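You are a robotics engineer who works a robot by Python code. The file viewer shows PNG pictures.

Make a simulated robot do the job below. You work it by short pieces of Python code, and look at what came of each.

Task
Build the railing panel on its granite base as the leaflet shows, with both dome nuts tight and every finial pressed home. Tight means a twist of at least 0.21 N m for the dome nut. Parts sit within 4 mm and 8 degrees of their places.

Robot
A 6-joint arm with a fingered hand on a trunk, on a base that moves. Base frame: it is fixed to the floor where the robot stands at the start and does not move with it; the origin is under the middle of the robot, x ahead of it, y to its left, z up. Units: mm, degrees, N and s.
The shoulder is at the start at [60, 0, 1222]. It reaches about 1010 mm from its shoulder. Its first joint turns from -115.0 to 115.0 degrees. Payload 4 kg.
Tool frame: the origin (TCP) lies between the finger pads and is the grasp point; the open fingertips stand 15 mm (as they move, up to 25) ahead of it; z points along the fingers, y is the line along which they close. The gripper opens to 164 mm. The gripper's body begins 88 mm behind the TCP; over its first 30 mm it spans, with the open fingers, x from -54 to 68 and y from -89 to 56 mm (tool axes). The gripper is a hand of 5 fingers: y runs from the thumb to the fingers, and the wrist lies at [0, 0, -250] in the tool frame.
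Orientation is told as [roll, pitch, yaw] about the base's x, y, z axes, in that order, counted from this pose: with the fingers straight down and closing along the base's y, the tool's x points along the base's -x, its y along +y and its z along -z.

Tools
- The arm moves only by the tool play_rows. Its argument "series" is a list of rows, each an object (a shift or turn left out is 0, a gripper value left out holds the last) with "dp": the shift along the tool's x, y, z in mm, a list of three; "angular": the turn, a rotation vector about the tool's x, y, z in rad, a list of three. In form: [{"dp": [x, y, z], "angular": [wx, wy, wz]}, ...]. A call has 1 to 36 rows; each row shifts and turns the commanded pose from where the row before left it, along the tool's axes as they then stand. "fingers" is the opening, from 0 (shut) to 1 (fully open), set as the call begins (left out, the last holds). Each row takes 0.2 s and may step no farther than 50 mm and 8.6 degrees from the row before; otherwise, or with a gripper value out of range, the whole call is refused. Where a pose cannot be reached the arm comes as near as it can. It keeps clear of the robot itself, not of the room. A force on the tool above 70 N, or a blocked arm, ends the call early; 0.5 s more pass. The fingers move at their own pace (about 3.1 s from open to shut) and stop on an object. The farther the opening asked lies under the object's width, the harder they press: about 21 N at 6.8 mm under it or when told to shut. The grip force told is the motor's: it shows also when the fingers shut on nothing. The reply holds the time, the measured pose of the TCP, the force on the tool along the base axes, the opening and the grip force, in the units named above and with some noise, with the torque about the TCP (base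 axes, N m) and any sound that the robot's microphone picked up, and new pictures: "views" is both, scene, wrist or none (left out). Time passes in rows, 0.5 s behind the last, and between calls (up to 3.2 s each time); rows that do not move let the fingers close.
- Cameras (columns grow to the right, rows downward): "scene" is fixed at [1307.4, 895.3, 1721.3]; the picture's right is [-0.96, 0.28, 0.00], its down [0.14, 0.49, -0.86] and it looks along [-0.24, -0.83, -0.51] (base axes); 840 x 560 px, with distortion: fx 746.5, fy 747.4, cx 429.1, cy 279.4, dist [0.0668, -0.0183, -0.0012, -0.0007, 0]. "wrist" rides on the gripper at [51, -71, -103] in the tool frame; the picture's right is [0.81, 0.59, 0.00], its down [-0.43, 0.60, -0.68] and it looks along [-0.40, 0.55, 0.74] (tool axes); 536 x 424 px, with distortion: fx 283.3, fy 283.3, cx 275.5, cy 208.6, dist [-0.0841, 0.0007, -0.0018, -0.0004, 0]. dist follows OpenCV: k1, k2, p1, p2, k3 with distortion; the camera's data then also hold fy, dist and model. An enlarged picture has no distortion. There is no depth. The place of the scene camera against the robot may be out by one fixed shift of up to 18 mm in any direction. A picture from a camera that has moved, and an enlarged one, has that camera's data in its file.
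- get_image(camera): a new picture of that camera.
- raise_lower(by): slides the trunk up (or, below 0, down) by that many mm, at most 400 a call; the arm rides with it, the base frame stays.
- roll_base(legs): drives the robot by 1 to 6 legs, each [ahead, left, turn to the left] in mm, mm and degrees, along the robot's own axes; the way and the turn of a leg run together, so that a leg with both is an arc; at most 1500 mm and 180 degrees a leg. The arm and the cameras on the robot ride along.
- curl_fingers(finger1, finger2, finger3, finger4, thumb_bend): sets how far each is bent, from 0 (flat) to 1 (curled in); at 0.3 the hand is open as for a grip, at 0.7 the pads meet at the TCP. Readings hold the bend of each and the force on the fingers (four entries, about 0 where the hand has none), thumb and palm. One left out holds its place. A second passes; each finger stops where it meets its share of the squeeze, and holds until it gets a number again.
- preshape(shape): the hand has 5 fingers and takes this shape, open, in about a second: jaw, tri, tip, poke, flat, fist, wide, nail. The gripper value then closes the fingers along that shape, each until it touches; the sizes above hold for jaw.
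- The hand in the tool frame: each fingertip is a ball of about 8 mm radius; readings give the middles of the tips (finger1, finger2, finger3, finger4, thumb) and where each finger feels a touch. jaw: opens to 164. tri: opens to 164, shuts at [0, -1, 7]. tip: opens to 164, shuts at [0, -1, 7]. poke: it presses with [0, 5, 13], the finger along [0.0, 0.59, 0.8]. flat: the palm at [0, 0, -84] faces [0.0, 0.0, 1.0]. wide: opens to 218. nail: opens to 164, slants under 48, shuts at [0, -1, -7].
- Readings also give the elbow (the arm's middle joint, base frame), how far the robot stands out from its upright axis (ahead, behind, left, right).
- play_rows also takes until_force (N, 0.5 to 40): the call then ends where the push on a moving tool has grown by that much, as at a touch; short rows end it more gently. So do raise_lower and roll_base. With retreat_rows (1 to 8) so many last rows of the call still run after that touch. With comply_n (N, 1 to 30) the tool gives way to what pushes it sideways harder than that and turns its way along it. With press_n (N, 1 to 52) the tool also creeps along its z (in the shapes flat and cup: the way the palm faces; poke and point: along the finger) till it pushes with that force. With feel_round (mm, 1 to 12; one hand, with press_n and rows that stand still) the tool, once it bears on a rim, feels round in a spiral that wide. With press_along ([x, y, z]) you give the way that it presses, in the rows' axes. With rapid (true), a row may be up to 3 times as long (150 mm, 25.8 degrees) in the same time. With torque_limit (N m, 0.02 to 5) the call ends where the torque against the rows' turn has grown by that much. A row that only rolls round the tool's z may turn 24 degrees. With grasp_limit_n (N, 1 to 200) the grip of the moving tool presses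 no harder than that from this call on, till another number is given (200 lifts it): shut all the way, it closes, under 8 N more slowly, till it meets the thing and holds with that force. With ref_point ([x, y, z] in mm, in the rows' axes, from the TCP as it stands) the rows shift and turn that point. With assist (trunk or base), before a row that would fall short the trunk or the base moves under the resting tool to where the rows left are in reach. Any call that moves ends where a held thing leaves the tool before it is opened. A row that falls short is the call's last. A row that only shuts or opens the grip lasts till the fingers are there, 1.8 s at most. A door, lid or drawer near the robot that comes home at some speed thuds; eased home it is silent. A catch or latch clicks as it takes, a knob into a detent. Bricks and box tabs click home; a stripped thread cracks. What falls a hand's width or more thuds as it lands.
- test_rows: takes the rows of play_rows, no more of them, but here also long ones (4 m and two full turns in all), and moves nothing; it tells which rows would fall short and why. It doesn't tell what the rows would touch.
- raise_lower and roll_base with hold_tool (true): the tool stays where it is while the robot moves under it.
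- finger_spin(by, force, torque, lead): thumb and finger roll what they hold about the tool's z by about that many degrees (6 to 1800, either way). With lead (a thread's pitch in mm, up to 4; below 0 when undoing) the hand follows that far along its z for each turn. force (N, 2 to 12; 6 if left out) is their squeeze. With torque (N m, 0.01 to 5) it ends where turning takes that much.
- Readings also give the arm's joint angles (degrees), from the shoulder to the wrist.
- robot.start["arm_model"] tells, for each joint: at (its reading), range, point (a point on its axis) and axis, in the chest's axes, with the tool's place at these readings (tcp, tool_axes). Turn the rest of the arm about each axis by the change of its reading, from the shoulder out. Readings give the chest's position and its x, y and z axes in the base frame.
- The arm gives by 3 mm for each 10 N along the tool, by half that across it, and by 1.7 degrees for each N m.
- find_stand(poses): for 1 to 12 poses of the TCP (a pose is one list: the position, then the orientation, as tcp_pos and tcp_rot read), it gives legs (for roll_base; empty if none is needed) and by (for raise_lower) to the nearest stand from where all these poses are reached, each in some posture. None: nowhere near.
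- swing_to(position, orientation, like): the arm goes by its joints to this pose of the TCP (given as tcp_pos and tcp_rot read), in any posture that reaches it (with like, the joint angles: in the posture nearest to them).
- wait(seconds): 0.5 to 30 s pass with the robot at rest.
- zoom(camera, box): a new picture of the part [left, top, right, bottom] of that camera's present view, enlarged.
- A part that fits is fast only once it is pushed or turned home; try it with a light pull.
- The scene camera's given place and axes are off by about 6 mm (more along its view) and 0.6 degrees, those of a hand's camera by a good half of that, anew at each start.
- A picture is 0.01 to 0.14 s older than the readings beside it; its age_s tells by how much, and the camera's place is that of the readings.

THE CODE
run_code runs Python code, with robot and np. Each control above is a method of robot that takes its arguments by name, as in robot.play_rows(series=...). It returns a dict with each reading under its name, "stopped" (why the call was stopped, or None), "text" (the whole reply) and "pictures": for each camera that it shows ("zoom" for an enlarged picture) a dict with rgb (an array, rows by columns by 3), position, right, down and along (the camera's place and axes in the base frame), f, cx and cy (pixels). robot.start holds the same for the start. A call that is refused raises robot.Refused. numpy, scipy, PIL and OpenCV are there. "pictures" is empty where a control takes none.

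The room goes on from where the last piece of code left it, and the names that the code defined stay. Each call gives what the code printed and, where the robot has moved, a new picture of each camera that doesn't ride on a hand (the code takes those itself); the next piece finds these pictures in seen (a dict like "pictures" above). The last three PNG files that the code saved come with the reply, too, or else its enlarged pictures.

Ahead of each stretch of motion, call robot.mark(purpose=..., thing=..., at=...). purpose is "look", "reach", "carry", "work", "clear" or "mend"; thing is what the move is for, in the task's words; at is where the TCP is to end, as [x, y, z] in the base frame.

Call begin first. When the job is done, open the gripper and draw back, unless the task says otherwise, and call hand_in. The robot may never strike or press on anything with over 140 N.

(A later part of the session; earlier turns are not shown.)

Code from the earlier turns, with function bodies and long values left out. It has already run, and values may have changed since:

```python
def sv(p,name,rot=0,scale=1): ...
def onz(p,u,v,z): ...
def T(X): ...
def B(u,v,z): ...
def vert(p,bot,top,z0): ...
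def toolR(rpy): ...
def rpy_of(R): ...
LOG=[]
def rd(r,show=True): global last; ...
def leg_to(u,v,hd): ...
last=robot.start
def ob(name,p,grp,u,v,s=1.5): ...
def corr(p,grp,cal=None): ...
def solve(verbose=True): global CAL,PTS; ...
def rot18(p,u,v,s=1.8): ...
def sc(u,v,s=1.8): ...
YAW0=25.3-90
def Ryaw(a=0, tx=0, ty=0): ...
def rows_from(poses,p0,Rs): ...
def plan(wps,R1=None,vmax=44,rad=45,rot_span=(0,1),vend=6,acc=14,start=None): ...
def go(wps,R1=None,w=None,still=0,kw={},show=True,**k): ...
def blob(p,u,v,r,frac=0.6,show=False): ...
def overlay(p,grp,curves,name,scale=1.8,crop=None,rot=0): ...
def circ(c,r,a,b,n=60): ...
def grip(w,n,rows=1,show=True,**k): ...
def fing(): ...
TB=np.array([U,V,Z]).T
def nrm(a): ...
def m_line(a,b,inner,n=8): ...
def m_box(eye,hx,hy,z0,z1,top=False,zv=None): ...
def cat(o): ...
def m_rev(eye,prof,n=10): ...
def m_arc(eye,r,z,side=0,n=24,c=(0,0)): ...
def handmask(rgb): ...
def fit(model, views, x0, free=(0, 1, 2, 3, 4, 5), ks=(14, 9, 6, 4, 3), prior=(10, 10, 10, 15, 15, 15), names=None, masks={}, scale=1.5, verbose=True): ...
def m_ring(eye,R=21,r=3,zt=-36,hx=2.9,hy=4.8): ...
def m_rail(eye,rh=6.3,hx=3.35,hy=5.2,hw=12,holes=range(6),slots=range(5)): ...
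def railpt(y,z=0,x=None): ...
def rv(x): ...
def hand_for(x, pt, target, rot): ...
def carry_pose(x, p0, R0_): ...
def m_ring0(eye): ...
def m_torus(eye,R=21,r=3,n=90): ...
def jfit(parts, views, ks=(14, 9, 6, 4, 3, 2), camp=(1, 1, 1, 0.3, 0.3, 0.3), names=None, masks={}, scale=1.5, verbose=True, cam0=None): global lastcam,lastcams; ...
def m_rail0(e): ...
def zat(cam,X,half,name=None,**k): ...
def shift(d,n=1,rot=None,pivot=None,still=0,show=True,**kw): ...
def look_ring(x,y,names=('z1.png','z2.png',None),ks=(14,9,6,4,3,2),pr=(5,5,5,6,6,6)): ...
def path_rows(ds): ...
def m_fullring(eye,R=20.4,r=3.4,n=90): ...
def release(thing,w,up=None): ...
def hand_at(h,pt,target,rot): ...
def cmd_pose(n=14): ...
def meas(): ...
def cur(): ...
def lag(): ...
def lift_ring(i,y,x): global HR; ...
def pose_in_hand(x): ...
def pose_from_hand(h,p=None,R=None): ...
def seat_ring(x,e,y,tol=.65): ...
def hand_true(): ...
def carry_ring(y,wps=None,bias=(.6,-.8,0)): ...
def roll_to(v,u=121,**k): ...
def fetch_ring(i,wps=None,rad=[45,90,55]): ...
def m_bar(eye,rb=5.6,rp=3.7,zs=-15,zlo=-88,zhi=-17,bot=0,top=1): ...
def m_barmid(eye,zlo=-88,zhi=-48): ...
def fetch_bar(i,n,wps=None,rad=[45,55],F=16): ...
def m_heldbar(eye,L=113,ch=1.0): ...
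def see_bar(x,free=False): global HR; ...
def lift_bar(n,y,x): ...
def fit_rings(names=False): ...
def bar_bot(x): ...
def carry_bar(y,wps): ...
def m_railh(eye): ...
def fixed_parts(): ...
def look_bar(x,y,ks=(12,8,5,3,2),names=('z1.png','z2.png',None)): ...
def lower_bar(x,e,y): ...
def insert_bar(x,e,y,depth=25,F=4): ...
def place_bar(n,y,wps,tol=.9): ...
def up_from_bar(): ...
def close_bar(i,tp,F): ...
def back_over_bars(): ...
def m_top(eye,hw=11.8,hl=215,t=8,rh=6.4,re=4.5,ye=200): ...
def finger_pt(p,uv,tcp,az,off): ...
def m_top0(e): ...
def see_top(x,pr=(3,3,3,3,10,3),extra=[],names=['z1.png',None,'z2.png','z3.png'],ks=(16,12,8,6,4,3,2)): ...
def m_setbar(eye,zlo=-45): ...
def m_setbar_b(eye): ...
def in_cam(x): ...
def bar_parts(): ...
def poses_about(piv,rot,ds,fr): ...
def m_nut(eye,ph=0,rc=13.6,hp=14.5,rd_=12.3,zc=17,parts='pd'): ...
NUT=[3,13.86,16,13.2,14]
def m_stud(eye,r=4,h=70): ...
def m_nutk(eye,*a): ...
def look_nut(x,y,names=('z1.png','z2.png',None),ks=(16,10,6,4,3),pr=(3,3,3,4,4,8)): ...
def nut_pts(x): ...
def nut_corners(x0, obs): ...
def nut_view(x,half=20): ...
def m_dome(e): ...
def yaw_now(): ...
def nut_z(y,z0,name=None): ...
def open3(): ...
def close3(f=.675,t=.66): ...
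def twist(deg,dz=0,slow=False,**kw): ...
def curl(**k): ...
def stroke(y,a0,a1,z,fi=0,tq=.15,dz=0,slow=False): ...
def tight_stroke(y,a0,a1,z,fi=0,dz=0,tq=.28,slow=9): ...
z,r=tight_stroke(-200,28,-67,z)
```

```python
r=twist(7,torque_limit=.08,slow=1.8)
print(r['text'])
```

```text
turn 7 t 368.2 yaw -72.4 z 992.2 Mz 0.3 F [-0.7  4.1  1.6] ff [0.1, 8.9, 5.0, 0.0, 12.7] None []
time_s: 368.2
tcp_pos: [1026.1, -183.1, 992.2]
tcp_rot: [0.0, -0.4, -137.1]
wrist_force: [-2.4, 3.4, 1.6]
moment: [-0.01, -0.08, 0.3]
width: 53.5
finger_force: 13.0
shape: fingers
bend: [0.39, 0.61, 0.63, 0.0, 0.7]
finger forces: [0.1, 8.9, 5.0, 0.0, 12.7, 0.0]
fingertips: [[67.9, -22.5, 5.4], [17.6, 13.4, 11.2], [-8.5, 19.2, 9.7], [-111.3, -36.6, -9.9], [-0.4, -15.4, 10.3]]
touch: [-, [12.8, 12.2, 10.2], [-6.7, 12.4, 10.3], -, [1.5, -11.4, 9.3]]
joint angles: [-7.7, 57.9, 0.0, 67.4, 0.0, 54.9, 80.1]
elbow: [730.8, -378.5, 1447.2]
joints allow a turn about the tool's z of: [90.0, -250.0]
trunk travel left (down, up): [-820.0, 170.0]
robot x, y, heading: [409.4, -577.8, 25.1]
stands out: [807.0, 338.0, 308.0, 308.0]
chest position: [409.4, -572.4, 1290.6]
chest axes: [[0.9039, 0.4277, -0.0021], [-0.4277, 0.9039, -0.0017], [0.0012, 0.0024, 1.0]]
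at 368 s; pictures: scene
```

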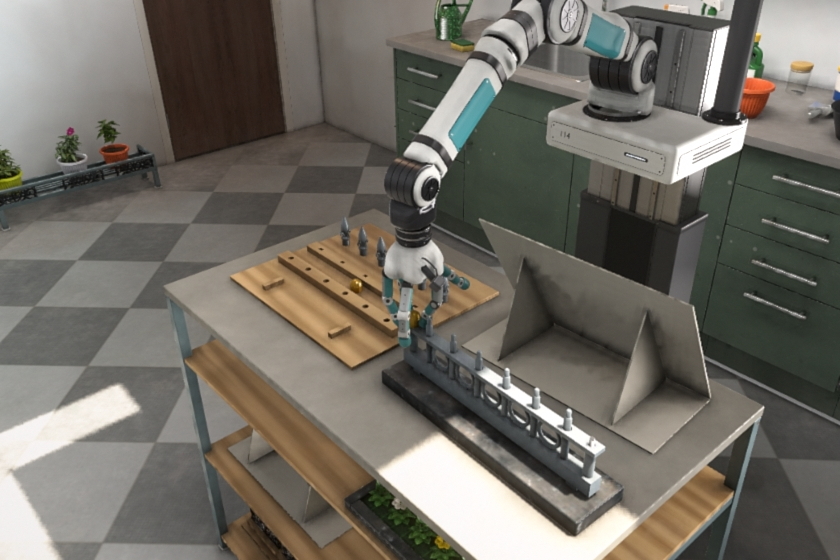

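```python
for i,l in enumerate(LOG[-75:]):
    if 'tcp_pos' in l: print(l['time_s'],T(l['tcp_pos']).round(1),round((l['tcp_rot'][2]-YAW0+180)%360-180),l.get('shape'),l['bend'],l['finger forces'][:5],l['width'],[l['fingertips'][k] for k in(1,2,4)],T(l['wrist_force']).round(1)) if i<34 else None
a=zat('scene',B(751.6,-917.2,868),70,'z1.png')
print(NUT)
```

```text
258.2 [ 880.1 -873.7  874. ] -8 tip [0.14, 0.65, 0.64, 0.13, 0.64] [0.0, 5.7, 7.2, 0.0, 9.6] 25.3 [[11.0, 16.5, 5.9], [-11.9, 16.2, 6.0], [0.4, -18.0, 6.5]] [ 0.5 -0.2 -0.1]
261.9 [ 850.6 -605.1 1006.4] 26 tip [0.26, 0.65, 0.64, 0.2, 0.64] [0.0, 5.1, 6.5, 0.0, 9.5] 23.8 [[10.8, 15.0, 5.8], [-11.9, 16.0, 5.8], [0.4, -18.0, 6.5]] [ 0.5  0.4 -0.2]
264.2 [ 851.8 -606.   992.4] 26 tip [0.27, 0.65, 0.64, 0.2, 0.64] [0.0, 5.8, 7.8, 0.0, 11.3] 23.3 [[10.8, 15.0, 5.8], [-11.9, 16.0, 5.8], [0.4, -18.0, 6.5]] [0.3 0.9 1.5]
270.4 [ 852.2 -605.9  992.6] -4 tip [0.0, 0.62, 0.62, 0.0, 0.62] [0.1, 0.0, 0.1, 0.0, 0.0] 32.7 [[15.7, 19.4, 6.5], [-13.7, 19.8, 5.9], [-0.2, -23.4, 7.2]] [-0.4  0.2 -0.2]
271.7 [ 851.6 -604.6  991.7] -4 fingers [0.21, 0.63, 0.62, 0.0, 0.66] [0.1, 3.8, 2.4, 0.1, 9.7] 82.1 [[11.3, 17.0, 9.0], [-12.8, 16.3, 9.0], [0.7, -17.0, 6.6]] [-3.9  1.1  1.2]
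272.7 [ 851.7 -604.7  991.6] -4 fingers [0.22, 0.63, 0.62, 0.0, 0.66] [0.0, 3.8, 2.6, 0.0, 10.1] 80.9 [[11.3, 17.0, 9.0], [-12.8, 16.3, 9.0], [0.7, -17.0, 6.6]] [-5.2  1.4  1.6]
273.6 [ 853.1 -606.7  991.9] -4 fingers [0.28, 0.64, 0.63, 0.0, 0.65] [0.1, 4.4, 2.7, 0.0, 7.7] 73.8 [[12.0, 15.7, 7.8], [-13.2, 15.7, 8.4], [0.0, -17.9, 6.6]] [-1.4  1.5  0.3]
274.3 [ 853.  -606.5  992.3] -4 fingers [0.32, 0.64, 0.63, 0.0, 0.66] [0.0, 5.2, 3.5, 0.1, 8.4] 68.1 [[11.3, 15.9, 8.3], [-13.5, 16.4, 9.9], [-0.3, -18.0, 7.4]] [-2.5  0.6 -0.1]
275.2 [ 852.9 -606.6  991.9] -4 fingers [0.36, 0.64, 0.63, 0.0, 0.66] [0.0, 6.2, 3.2, 0.0, 9.6] 59.5 [[11.3, 15.9, 8.3], [-13.5, 16.4, 9.9], [0.3, -17.3, 6.9]] [-2.3  1.3 -0.3]
276.4 [ 852.6 -605.5  991.8] -67 fingers [0.36, 0.64, 0.63, 0.0, 0.66] [0.0, 5.6, 2.3, 0.0, 9.6] 59.5 [[12.5, 15.7, 8.1], [-13.5, 16.4, 9.9], [0.3, -17.3, 6.9]] [-1.3  3.7 -0.3]
277.6 [ 853.2 -605.4  992.2] -67 fingers [0.39, 0.6, 0.6, 0.0, 0.6] [0.0, 0.0, 0.0, 0.1, 0.0] 53.0 [[16.7, 22.1, 7.4], [-16.7, 23.0, 8.0], [0.0, -29.5, 7.5]] [ 0.2 -0.5  0.4]
279.2 [ 853.4 -605.3  992. ] 28 fingers [0.39, 0.6, 0.6, 0.0, 0.6] [0.1, 0.0, 0.0, 0.0, 0.0] 53.0 [[15.9, 22.8, 6.4], [-17.9, 23.2, 7.0], [0.0, -29.5, 7.5]] [ 0.5  0.5 -0.4]
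280.5 [ 851.4 -606.2  993.6] 28 fingers [0.39, 0.63, 0.62, 0.0, 0.67] [0.0, 3.0, 2.8, 0.1, 8.7] 52.9 [[11.6, 17.2, 9.7], [-12.4, 18.3, 9.0], [0.2, -17.4, 7.2]] [-2.9 -1.9  2.3]
282.1 [ 852.7 -605.1  992.2] -67 fingers [0.39, 0.63, 0.62, 0.0, 0.66] [0.0, 2.7, 2.7, 0.0, 4.8] 52.9 [[12.8, 15.1, 10.3], [-10.9, 17.0, 11.2], [0.1, -18.3, 7.0]] [-0.9  0.9 -0.2]
283.3 [ 852.2 -604.9  993.3] -67 fingers [0.39, 0.58, 0.57, 0.0, 0.6] [0.0, 0.1, 0.1, 0.0, 0.0] 53.2 [[18.1, 24.5, 8.8], [-18.9, 25.2, 9.8], [0.0, -28.7, 7.1]] [ 0.5  0.2 -0.6]
285.1 [ 852.1 -605.1  993.3] 28 fingers [0.39, 0.6, 0.6, 0.0, 0.6] [0.0, 0.1, 0.0, 0.0, 0.0] 53.2 [[17.0, 21.9, 6.5], [-16.5, 23.3, 7.5], [0.0, -28.7, 7.1]] [-0.   0.4 -0.3]
286.4 [ 852.9 -607.3  992.8] 28 fingers [0.39, 0.63, 0.63, 0.0, 0.66] [0.1, 2.5, 2.6, 0.0, 6.9] 53.1 [[12.0, 17.4, 8.3], [-12.3, 16.6, 9.2], [0.8, -16.8, 6.8]] [-3.2 -1.1  0.8]
288.1 [ 851.9 -603.9  992.2] -67 fingers [0.39, 0.63, 0.63, 0.0, 0.65] [0.0, 3.5, 3.1, 0.0, 8.0] 52.9 [[12.4, 16.7, 11.1], [-11.4, 16.9, 10.3], [0.3, -18.2, 5.5]] [-1.4  3.  -0.3]
289.3 [ 853.3 -605.4  993.1] -67 fingers [0.39, 0.58, 0.58, 0.0, 0.61] [0.1, 0.1, 0.0, 0.1, 0.1] 53.3 [[18.9, 25.8, 8.0], [-17.8, 25.4, 8.6], [-0.3, -28.3, 6.8]] [-1.3 -0.4  0.2]
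290.7 [ 853.5 -606.3  991.7] 28 fingers [0.39, 0.6, 0.6, 0.0, 0.61] [0.0, 0.0, 0.1, 0.1, 0.0] 53.3 [[17.2, 23.5, 6.9], [-16.7, 22.4, 7.4], [-0.3, -28.3, 6.8]] [-1.  -0.4  0.7]
292.0 [ 852.1 -607.4  993.1] 28 fingers [0.39, 0.63, 0.63, 0.0, 0.66] [0.1, 2.2, 2.5, 0.0, 5.0] 53.2 [[12.8, 15.6, 9.3], [-12.3, 16.0, 8.9], [0.4, -17.9, 8.3]] [-1.1 -0.6  2.9]
293.4 [ 852.  -606.7  993. ] -67 fingers [0.39, 0.63, 0.63, 0.0, 0.63] [0.1, 3.1, 2.7, 0.1, 4.7] 52.7 [[12.4, 14.5, 10.3], [-10.9, 14.8, 9.4], [-0.2, -18.8, 4.7]] [0.5 1.4 0.2]
294.7 [ 852.  -607.   992.9] -67 fingers [0.39, 0.58, 0.58, 0.0, 0.6] [0.0, 0.1, 0.1, 0.1, 0.0] 53.0 [[18.1, 27.4, 9.0], [-18.3, 24.6, 9.0], [0.3, -27.8, 6.5]] [ 0.1 -0.3 -0.1]
296.1 [ 851.7 -606.2  992.9] 28 fingers [0.39, 0.6, 0.6, 0.0, 0.6] [0.0, 0.0, 0.0, 0.0, 0.1] 53.0 [[17.0, 22.7, 7.0], [-17.5, 22.9, 4.8], [-0.6, -27.9, 6.7]] [-0.  -0.1  0.5]
297.4 [ 852.2 -605.2  993.8] 28 fingers [0.39, 0.64, 0.63, 0.0, 0.65] [0.0, 2.4, 2.5, 0.0, 2.8] 52.8 [[12.2, 16.5, 9.2], [-11.9, 16.3, 8.2], [0.2, -18.6, 6.8]] [0.8 1.9 0.4]
299.0 [ 852.1 -605.1  993.5] -67 fingers [0.39, 0.63, 0.63, 0.0, 0.64] [0.0, 2.6, 2.3, 0.0, 4.5] 53.0 [[13.1, 14.3, 9.2], [-10.7, 16.4, 10.3], [0.1, -18.8, 5.9]] [-0.1  1.2 -0.5]
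300.2 [ 851.9 -605.7  993.3] -67 fingers [0.39, 0.58, 0.58, 0.0, 0.6] [0.1, 0.0, 0.1, 0.1, 0.1] 53.1 [[18.5, 24.7, 8.4], [-17.9, 25.0, 9.0], [0.0, -28.2, 6.3]] [-0.6  0.6  0. ]
301.6 [ 852.4 -605.2  993.5] 28 fingers [0.39, 0.6, 0.6, 0.0, 0.6] [0.1, 0.0, 0.0, 0.0, 0.0] 53.1 [[17.8, 23.6, 7.1], [-16.4, 23.3, 7.2], [0.0, -28.2, 6.3]] [-0.3 -0.8  0.3]
302.9 [ 852.4 -605.2  993.8] 28 fingers [0.39, 0.63, 0.63, 0.0, 0.65] [0.0, 2.4, 2.2, 0.0, 3.5] 53.0 [[12.5, 16.2, 10.1], [-11.6, 16.8, 9.2], [-0.2, -19.1, 7.3]] [-0.6 -1.2  1.2]
304.3 [ 852.1 -605.4  993.8] -67 fingers [0.39, 0.63, 0.63, 0.0, 0.65] [0.0, 4.0, 2.8, 0.0, 5.3] 53.1 [[13.1, 15.2, 9.8], [-10.7, 15.6, 9.0], [-0.2, -19.1, 7.3]] [-0.   1.3  0.4]
305.6 [ 852.4 -605.8  993.5] -67 fingers [0.39, 0.58, 0.58, 0.0, 0.6] [0.0, 0.0, 0.1, 0.0, 0.1] 53.2 [[17.8, 24.6, 8.7], [-19.2, 25.8, 10.2], [-0.7, -27.6, 7.2]] [ 0.4  0.5 -0.3]
307.1 [ 853.7 -605.2  992.5] 28 fingers [0.39, 0.6, 0.6, 0.0, 0.6] [0.0, 0.0, 0.0, 0.0, 0.0] 53.2 [[16.8, 22.9, 5.7], [-17.4, 22.5, 7.1], [-0.7, -27.6, 7.2]] [-0.5 -0.8 -0.3]
308.4 [ 853.  -607.   993.4] 28 fingers [0.39, 0.63, 0.63, 0.0, 0.66] [0.1, 2.2, 2.1, 0.0, 4.8] 53.2 [[11.3, 16.8, 9.6], [-11.6, 16.2, 9.8], [0.0, -18.3, 8.2]] [-2.5  0.5  1. ]
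309.8 [ 852.5 -604.7  991.6] -67 fingers [0.39, 0.63, 0.63, 0.0, 0.63] [0.1, 3.0, 3.5, 0.0, 4.4] 52.9 [[11.6, 15.0, 10.1], [-11.0, 15.4, 11.5], [0.3, -18.9, 5.1]] [-0.5 -0.4  0.7]
[np.float64(2.8590463023106922), 13.86, 16, 13.2, 14]
at 368 s; pictures: z1.png
```

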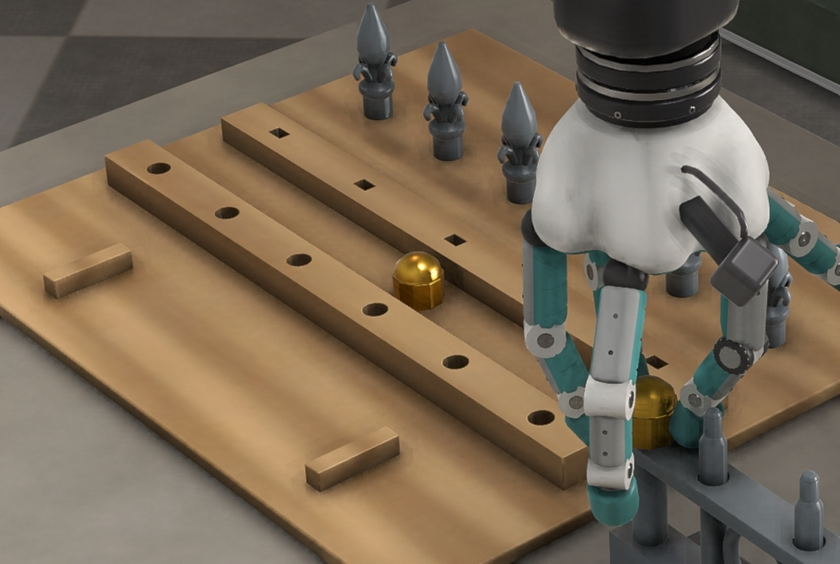

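```python
robot.mark(purpose='clear',thing='first dome nut',at=list(map(float,B(851,-605,1045))))
r=curl(finger1=0.0,finger2=.615,finger3=.615,finger4=.39,thumb_bend=.612)
print(r['bend'],r['finger forces'],r['moment'],r['fingertips'])
if max(r['finger forces'][:5])>.8:
    r=rd(robot.wait(seconds=.5));print(r['bend'],r['finger forces'])
assert max(r['finger forces'][:5])<1.0
p=T(cur()[0]);print(p)
robot.mark(purpose='reach',thing='second dome nut',at=list(map(float,B(751.6,-917.2,879))))
r=go([(p[0],p[1],1062),(800,-780,1050),(751.6,-917.2,985),(751.6,-917.2,912)],Ryaw(-85),rad=[25,60,35],rot_span=(.2,.8),kw=dict(views='wrist'))
print(r['bend'],r['fingertips'])
sv(r['pictures']['wrist'],'w.png',scale=1.6)
a=zat('scene',B(751.6,-917.2,880),30,'z1.png');b=zat('wrist',B(751.6,-917.2,868),60,'z2.png',scale=1.6)
```

```text
[0.18, 0.6, 0.61, 0.24, 0.61] [0.0, 0.0, 0.0, 0.0, 0.0, 0.0] [-0.01, 0.01, 0.01] [[100.9, -32.4, -4.1], [16.4, 22.8, 7.3], [-14.9, 20.4, 7.7], [-93.4, -30.0, 3.2], [0.7, -26.4, 7.2]]
[ 849.94 -604.52  991.74]
T [ 751.3 -916.9  912.4] rot [-0.1, 0.0, -149.5] F [-0.6  0.3  0.3] M [-0.02  0.02  0.  ] w 98.4 gf 0.1 stop None t 373.3
[0.01, 0.61, 0.61, 0.39, 0.61] [[112.1, -36.0, -11.6], [15.6, 22.3, 6.9], [-14.9, 20.4, 7.7], [-68.1, -21.8, 6.4], [0.7, -26.4, 7.2]]
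at 373 s; pictures: scene, w.png, z1.png, z2.png
```

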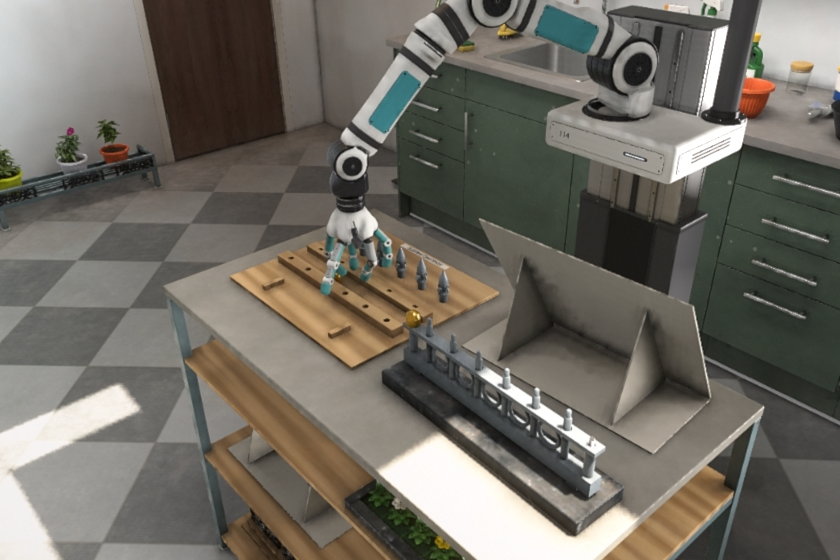

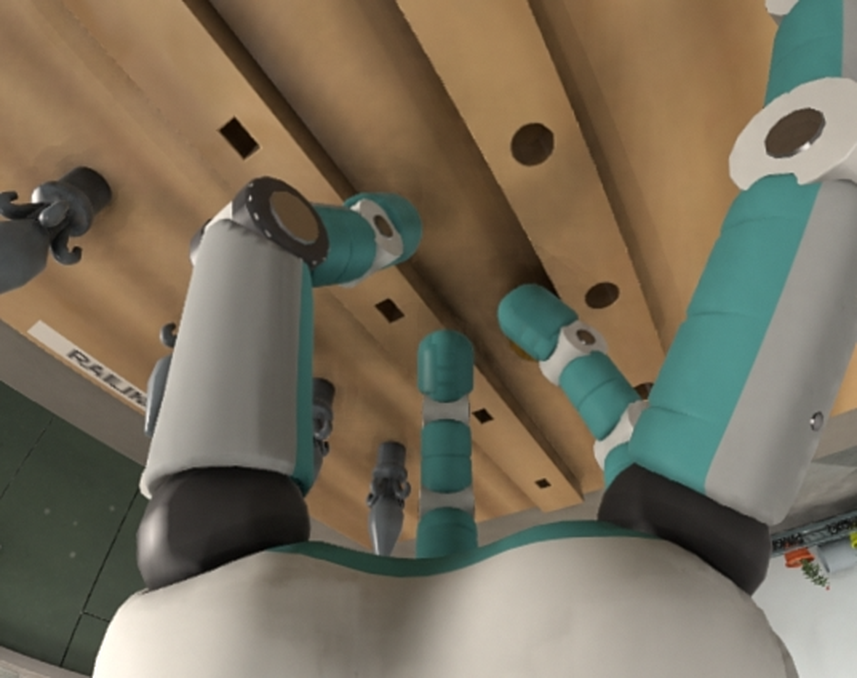

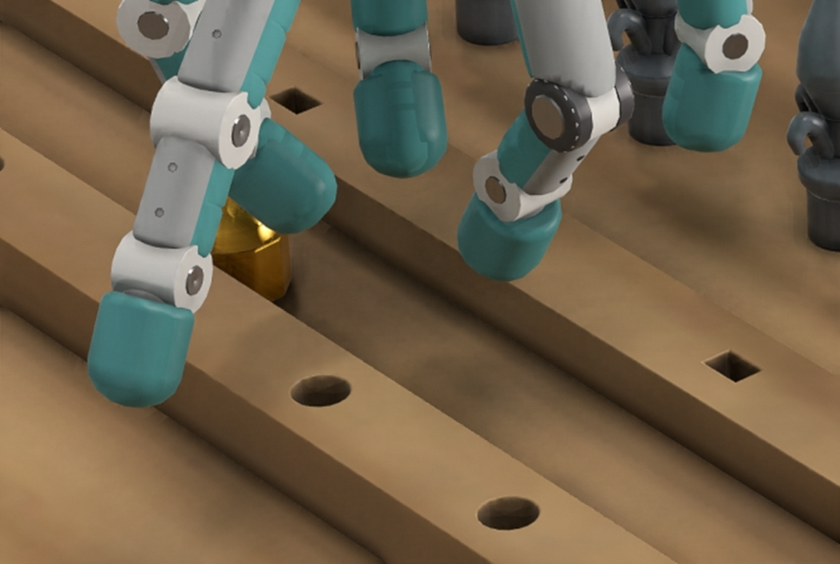

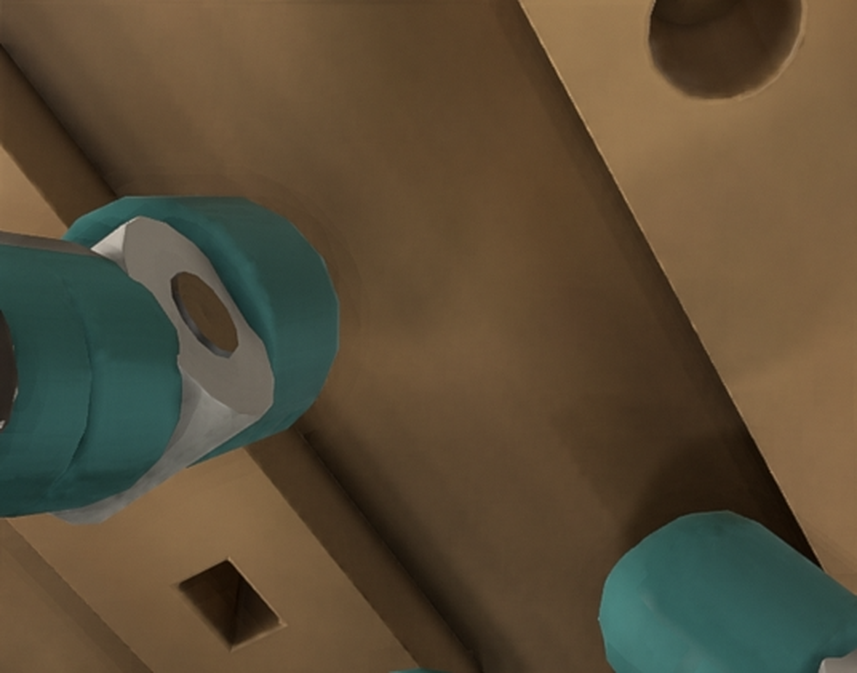

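```python
for k,v in list(globals().items()):
    try:
        if isinstance(v,(np.ndarray,list,tuple)) and not k.startswith('_'):
            A=np.array(v,float)
            if A.size<40 and (abs(A-751.6)<1.5).any(): print(k,A.round(1))
    except Exception: pass
a=zat('scene',B(751.6,-965,868),14,'z1.png');b=zat('wrist',B(751.6,-965,868),36,'z2.png',scale=1.6)
```

```text
N2 [ 751.6 -917.2  857.8    0.     0.     0.     6.    13.9   16.2   13.
   14.4]
at 373 s; pictures: z1.png, z2.png
```

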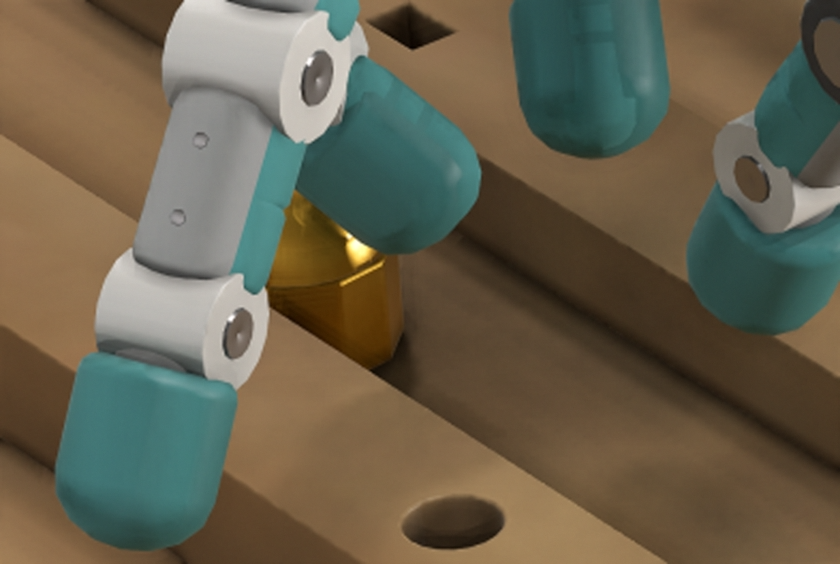

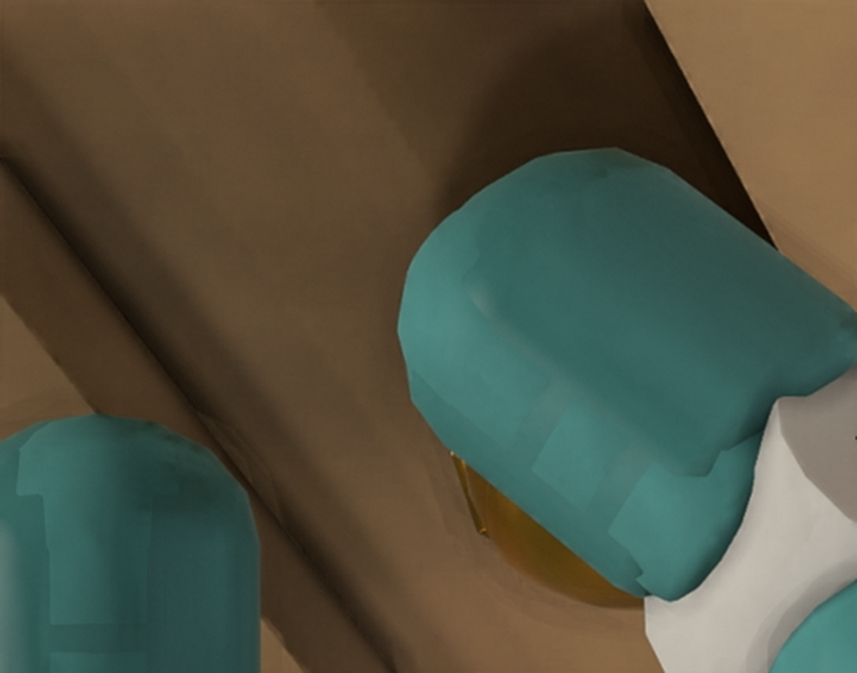

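```python
print(last['text'])
qa=corr(a,'S');qb=corr(b,'W_')
print('scene foot corner',T(onz(qa,372,369,857.6)),T(onz(qa,391,359,857.6)),T(onz(qa,403,326,857.6)))
print('scene prism top corner',T(onz(qa,341,285,873.6)),T(onz(qa,384,262,873.6)))
print('wrist prism top corner',T(onz(qb,484/1.6,532/1.6,873.6)))
c=zat('scene',B(700,-900,880),100,'z3.png',scale=1.5)
w=robot.get_image(camera='wrist')['pictures']['wrist']
```

```text
time_s: 373.3
tcp_pos: [1071.1, -507.9, 912.4]
tcp_rot: [-0.1, 0.0, -149.5]
wrist_force: [-0.7, 0.0, 0.3]
moment: [-0.03, 0.01, 0.0]
width: 98.4
finger_force: 0.1
shape: fingers
bend: [0.01, 0.61, 0.61, 0.39, 0.61]
finger forces: [0.0, 0.0, 0.1, 0.0, 0.0, 0.1]
fingertips: [[112.1, -36.0, -11.6], [15.6, 22.3, 6.9], [-14.9, 20.4, 7.7], [-68.1, -21.8, 6.4], [0.7, -26.4, 7.2]]
joint angles: [21.4, 57.6, 0.0, 82.3, 0.1, 40.1, 63.3]
elbow: [781.6, -527.4, 1447.0]
joints allow a turn about the tool's z of: [110.0, -230.0]
trunk travel left (down, up): [-820.0, 170.0]
robot x, y, heading: [409.4, -577.8, 25.1]
stands out: [751.0, 338.0, 308.0, 308.0]
chest position: [409.0, -574.1, 1291.5]
chest axes: [[0.904, 0.4275, -0.002], [-0.4275, 0.904, 0.0001], [0.0019, 0.0008, 1.0]]
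scene foot corner [ 760.96 -964.72  857.6 ] [ 757.39 -965.16  857.6 ] [ 750.81 -971.39  857.6 ]
scene prism top corner [ 765.75 -963.55  873.6 ] [ 757.62 -964.68  873.6 ]
wrist prism top corner [ 748.39 -980.93  873.6 ]
at 373 s; pictures: z3.png
```

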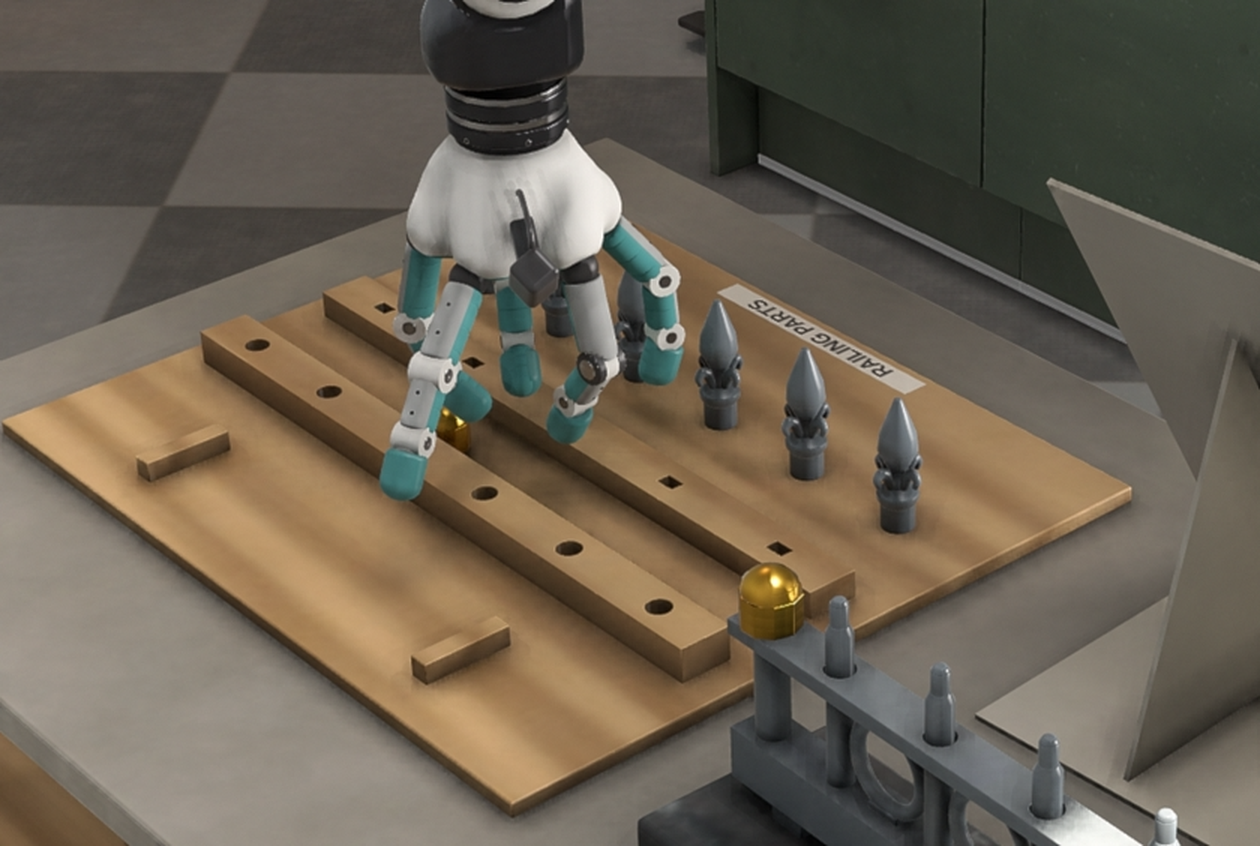

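```python
N2b=np.array([763.2,-977.5,857.6])
robot.mark(purpose='reach',thing='second dome nut',at=list(map(float,B(760.2,-977.5,879))))
r=go([(760.2,-977.5,908)],Ryaw(-108))
r=curl(finger2=.618,finger3=.618,finger4=.2,thumb_bend=.616);print(r['bend'],r['fingertips'],T(r['tcp_pos']).round(1))
a=zat('scene',TB@(N2b+[0,0,22]),24,'z1.png',scale=1.5);b=zat('wrist',TB@(N2b+[0,0,14]),50,'z2.png',scale=1.8)
c=zat('scene',B(720,-950,890),70,'z3.png')
```

```text
T [ 760.8 -977.7  908.8] rot [0.0, 0.0, -172.5] F [-0.1  0.3  0.3] M [-0.01 -0.   -0.01] w 98.4 gf 0.1 stop None t 374.6
[0.01, 0.61, 0.61, 0.27, 0.61] [[112.1, -36.0, -11.6], [15.6, 22.3, 6.9], [-14.9, 20.4, 7.7], [-88.7, -28.7, 3.1], [0.7, -26.4, 7.2]] [ 760.4 -978.1  908.7]
at 376 s; pictures: scene, z1.png, z2.png, z3.png
```

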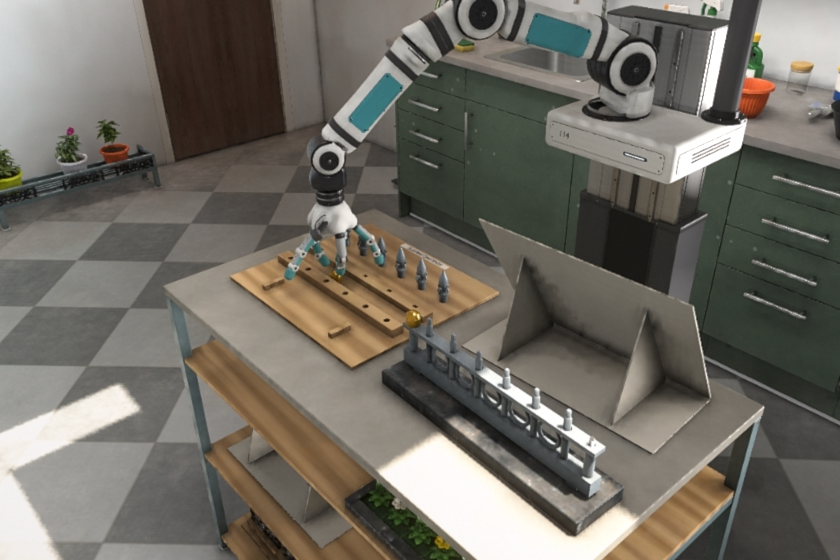

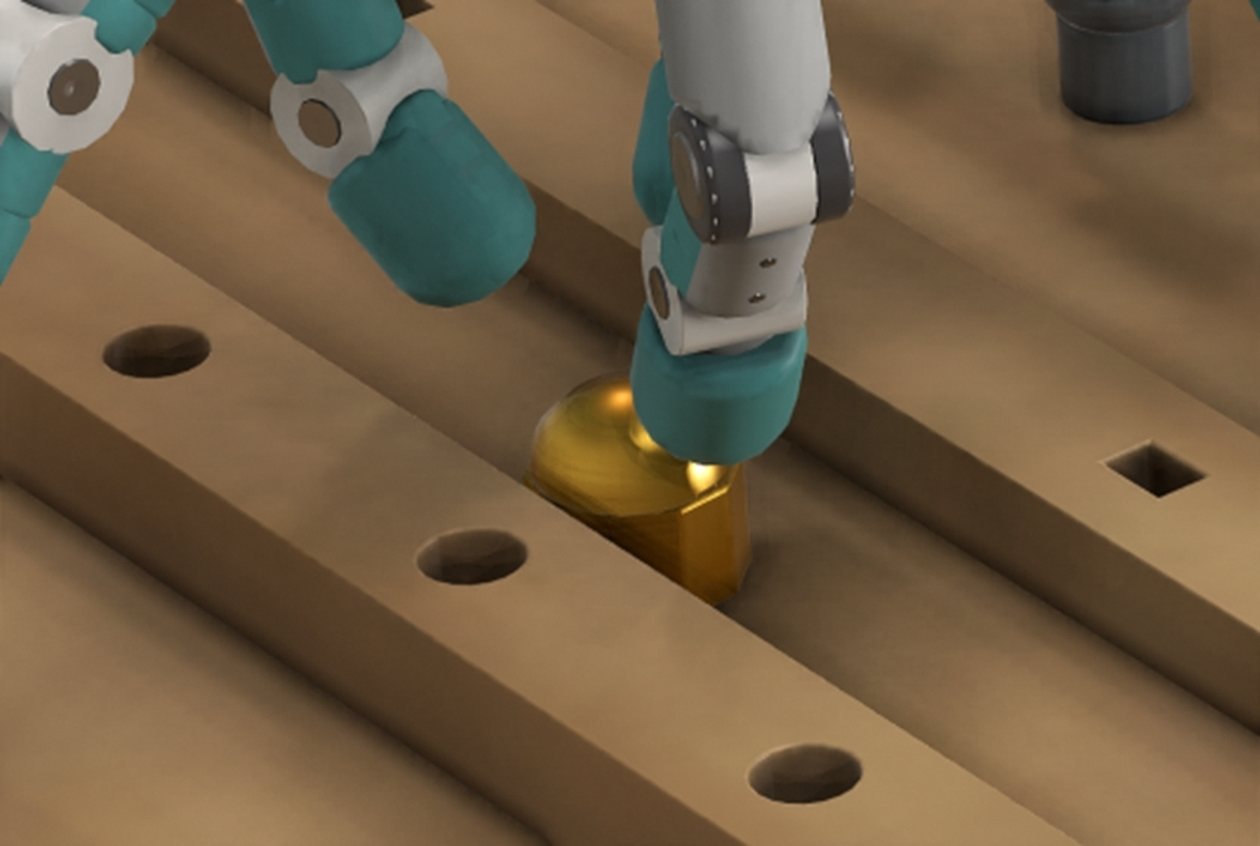

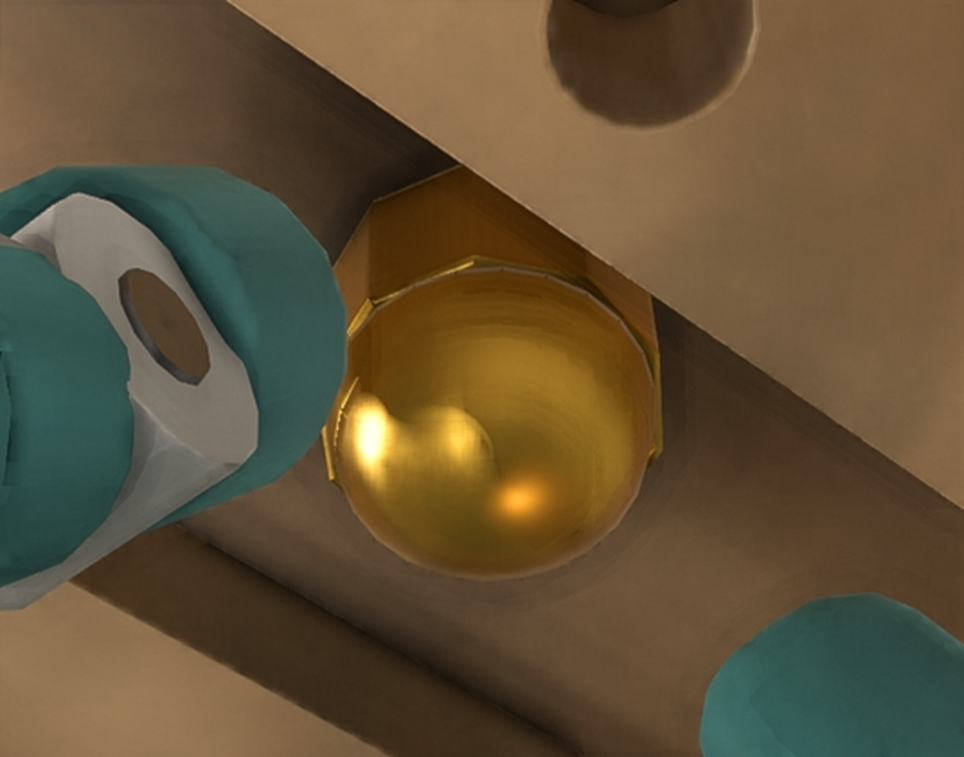

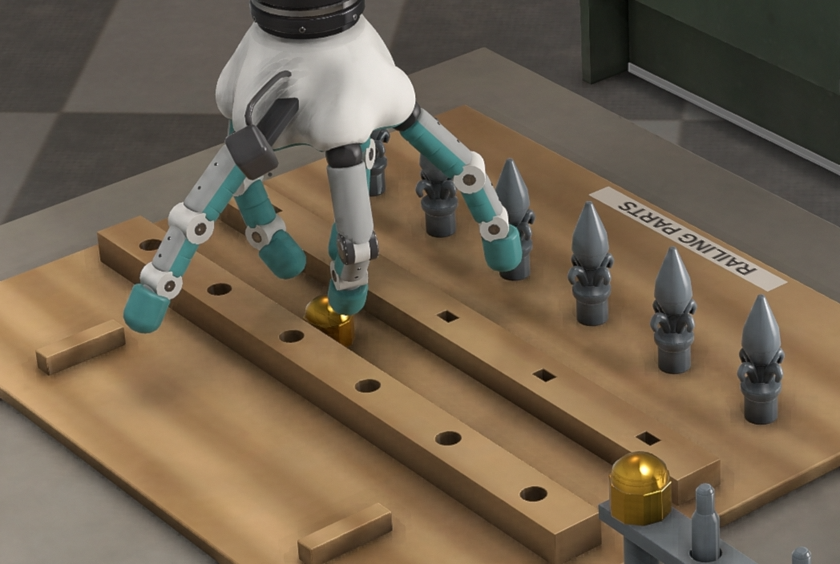

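```python
qa=corr(a,'S');qb=corr(b,'W_');s=1.8
W=lambda x,y:(np.array([x,y])+.5)/s-.5
for nm,pts,zz in [('top',[(373,303),(473,258),(655,453),(333,482)],873.4),('foot',[(371,207),(462,166)],857.6),('bar rack',[(228,0),(962,509)],876.5),('ring rack',[(75,585),(388,756)],872.5),('ring rack foot',[(190,528),(580,754)],857.4)]:
    print(nm,[T(onz(qb,*W(*p_),zz))[:2].round(1) for p_ in pts])
x=nut_corners(np.r_[N2b,0,0,7-NUT[0]],[(qb,1,W(373,303)),(qb,1,W(473,258)),(qb,1,W(655,453)),(qb,1,W(333,482)),(qb,0,W(371,207)),(qb,0,W(462,166)),(qa,1,np.array([681,513])/1.5),(qa,1,np.array([730,484])/1.5),(qa,0,np.array([737,593])/1.5)])
print(x.round(2))
p,R=meas()
for t in last['fingertips']: print(T(p+R@np.array(t)).round(1))
print('scene rack edge',[T(onz(qa,*np.array(p_)/1.5,876.5)).round(1) for p_ in[(60,188),(1080,843)]])
```

```text
top [array([ 764.8, -966.1]), array([ 772.1, -970. ]), array([ 767.2, -991.5]), array([ 750. , -972.6])]
foot [array([ 764.4, -965.8]), array([ 771.4, -969.6])]
bar rack [array([ 778.7, -944.9]), array([  778.8, -1012.8])]
ring rack [array([ 728.4, -961.2]), array([ 728.5, -993.1])]
ring rack foot [array([ 729.3, -970.3]), array([  729.1, -1015.4])]
[np.int64(12), np.int64(11), np.int64(18), np.int64(14), np.int64(2), np.int64(1), np.int64(12), np.int64(13), np.int64(3)] [-1.9 -0.4  0.8  0.6  2.7 -0.9 -1.2  0.5 -0.1  0.1  3.6 -0.2 -0.5 -0.5
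  0.8  1.1  3.4 -0.3]
[ 760.69 -979.82  855.77    0.72    0.98    2.95]
[ 878.1 -978.1  920.2]
[  768.4 -1004.    901.7]
[ 739.9 -992.9  901. ]
[ 684.7 -923.6  905.8]
[ 769.1 -953.1  901.5]
scene rack edge [array([  779.6, -1083.1,   876.5]), array([ 779.1, -862.7,  876.5])]
at 376 s; pictures: none, as the robot has not moved
```

```python
r=go([(759.6,-978.4,900),(759.6,-978.4,878.6)],Ryaw(-107),rad=4,rot_span=(0,.3),kw=dict(until_force=4))
print(r['bend'],r['finger forces'],r['fingertips'])
if not r['stopped'] and max(r['finger forces'][:5])<1.5:
    r=close3(.70,.668);rd(r);print(r['bend'],r['finger forces'],r['fingertips'],r['touch'])
a=zat('scene',TB@(N2b+[0,0,12]),24,'z1.png',scale=1.5);b=zat('wrist',TB@(N2b+[-2,0,14]),55,'z2.png',scale=1.8)
```

```text
T [ 760.8 -978.6  880.2] rot [0.0, -0.1, -171.7] F [2.3 0.4 0.4] M [-0.01  0.04  0.06] w 98.4 gf 1.2 stop None t 377.6
[0.01, 0.61, 0.62, 0.2, 0.61] [0.0, 0.0, 2.6, 0.1, 0.1, 0.1] [[112.1, -36.0, -11.6], [15.6, 22.3, 6.9], [-13.9, 20.8, 6.1], [-97.7, -31.6, 0.2], [0.7, -26.4, 7.2]]
at 378 s; pictures: scene, z1.png, z2.png
```

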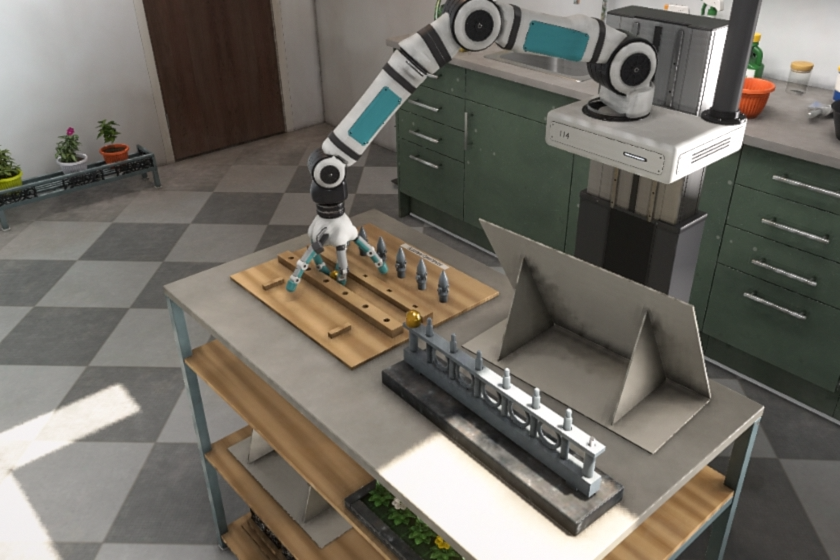

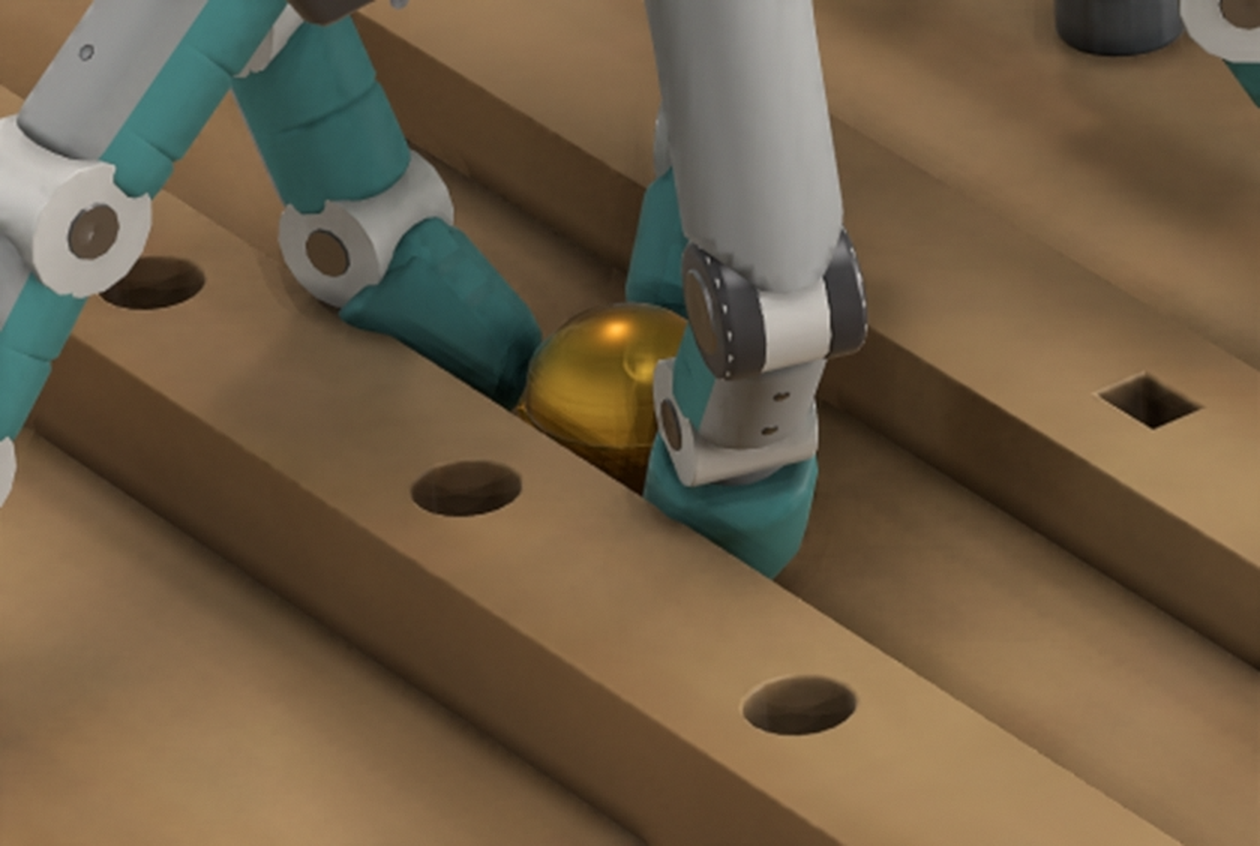

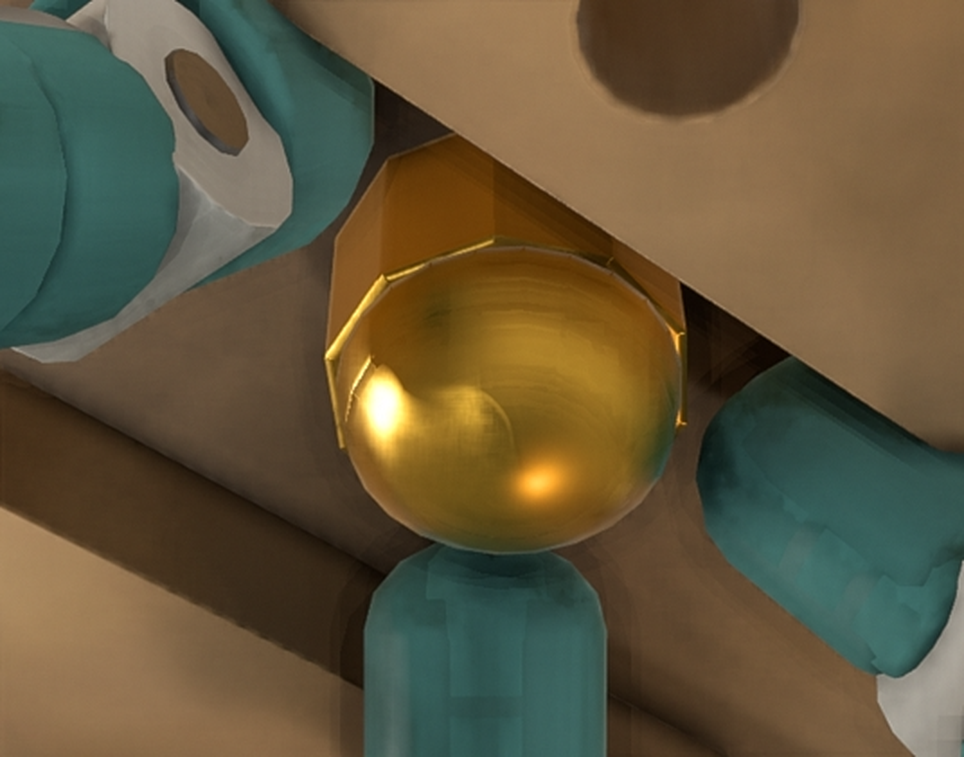

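```python
r=close3(.70,.668);rd(r);print(r['bend'],r['finger forces'],r['fingertips'],r['touch'])
a=zat('scene',TB@(N2b+[0,0,12]),24,'z1.png',scale=1.5);b=zat('wrist',TB@(N2b+[-2,0,14]),55,'z2.png',scale=1.8)
```

```text
T [ 761.3 -978.1  880.9] rot [0.1, 0.0, -171.7] F [-0.1  1.4  5.5] M [-0.13 -0.06  0.  ] w 99.7 gf 8.1 stop None t 378.8
[0.01, 0.6, 0.64, 0.2, 0.65] [0.0, 8.6, 2.2, 0.0, 5.8, 0.0] [[112.1, -36.0, -11.6], [14.1, 19.7, 11.6], [-13.0, 14.8, 7.5], [-97.7, -31.6, 0.2], [-0.7, -13.4, 4.4]] [None, [13.7, 17.9, 15.2], [-8.5, 11.4, 8.3], None, [1.7, -8.0, 4.7]]
at 379 s; pictures: scene, z1.png, z2.png
```

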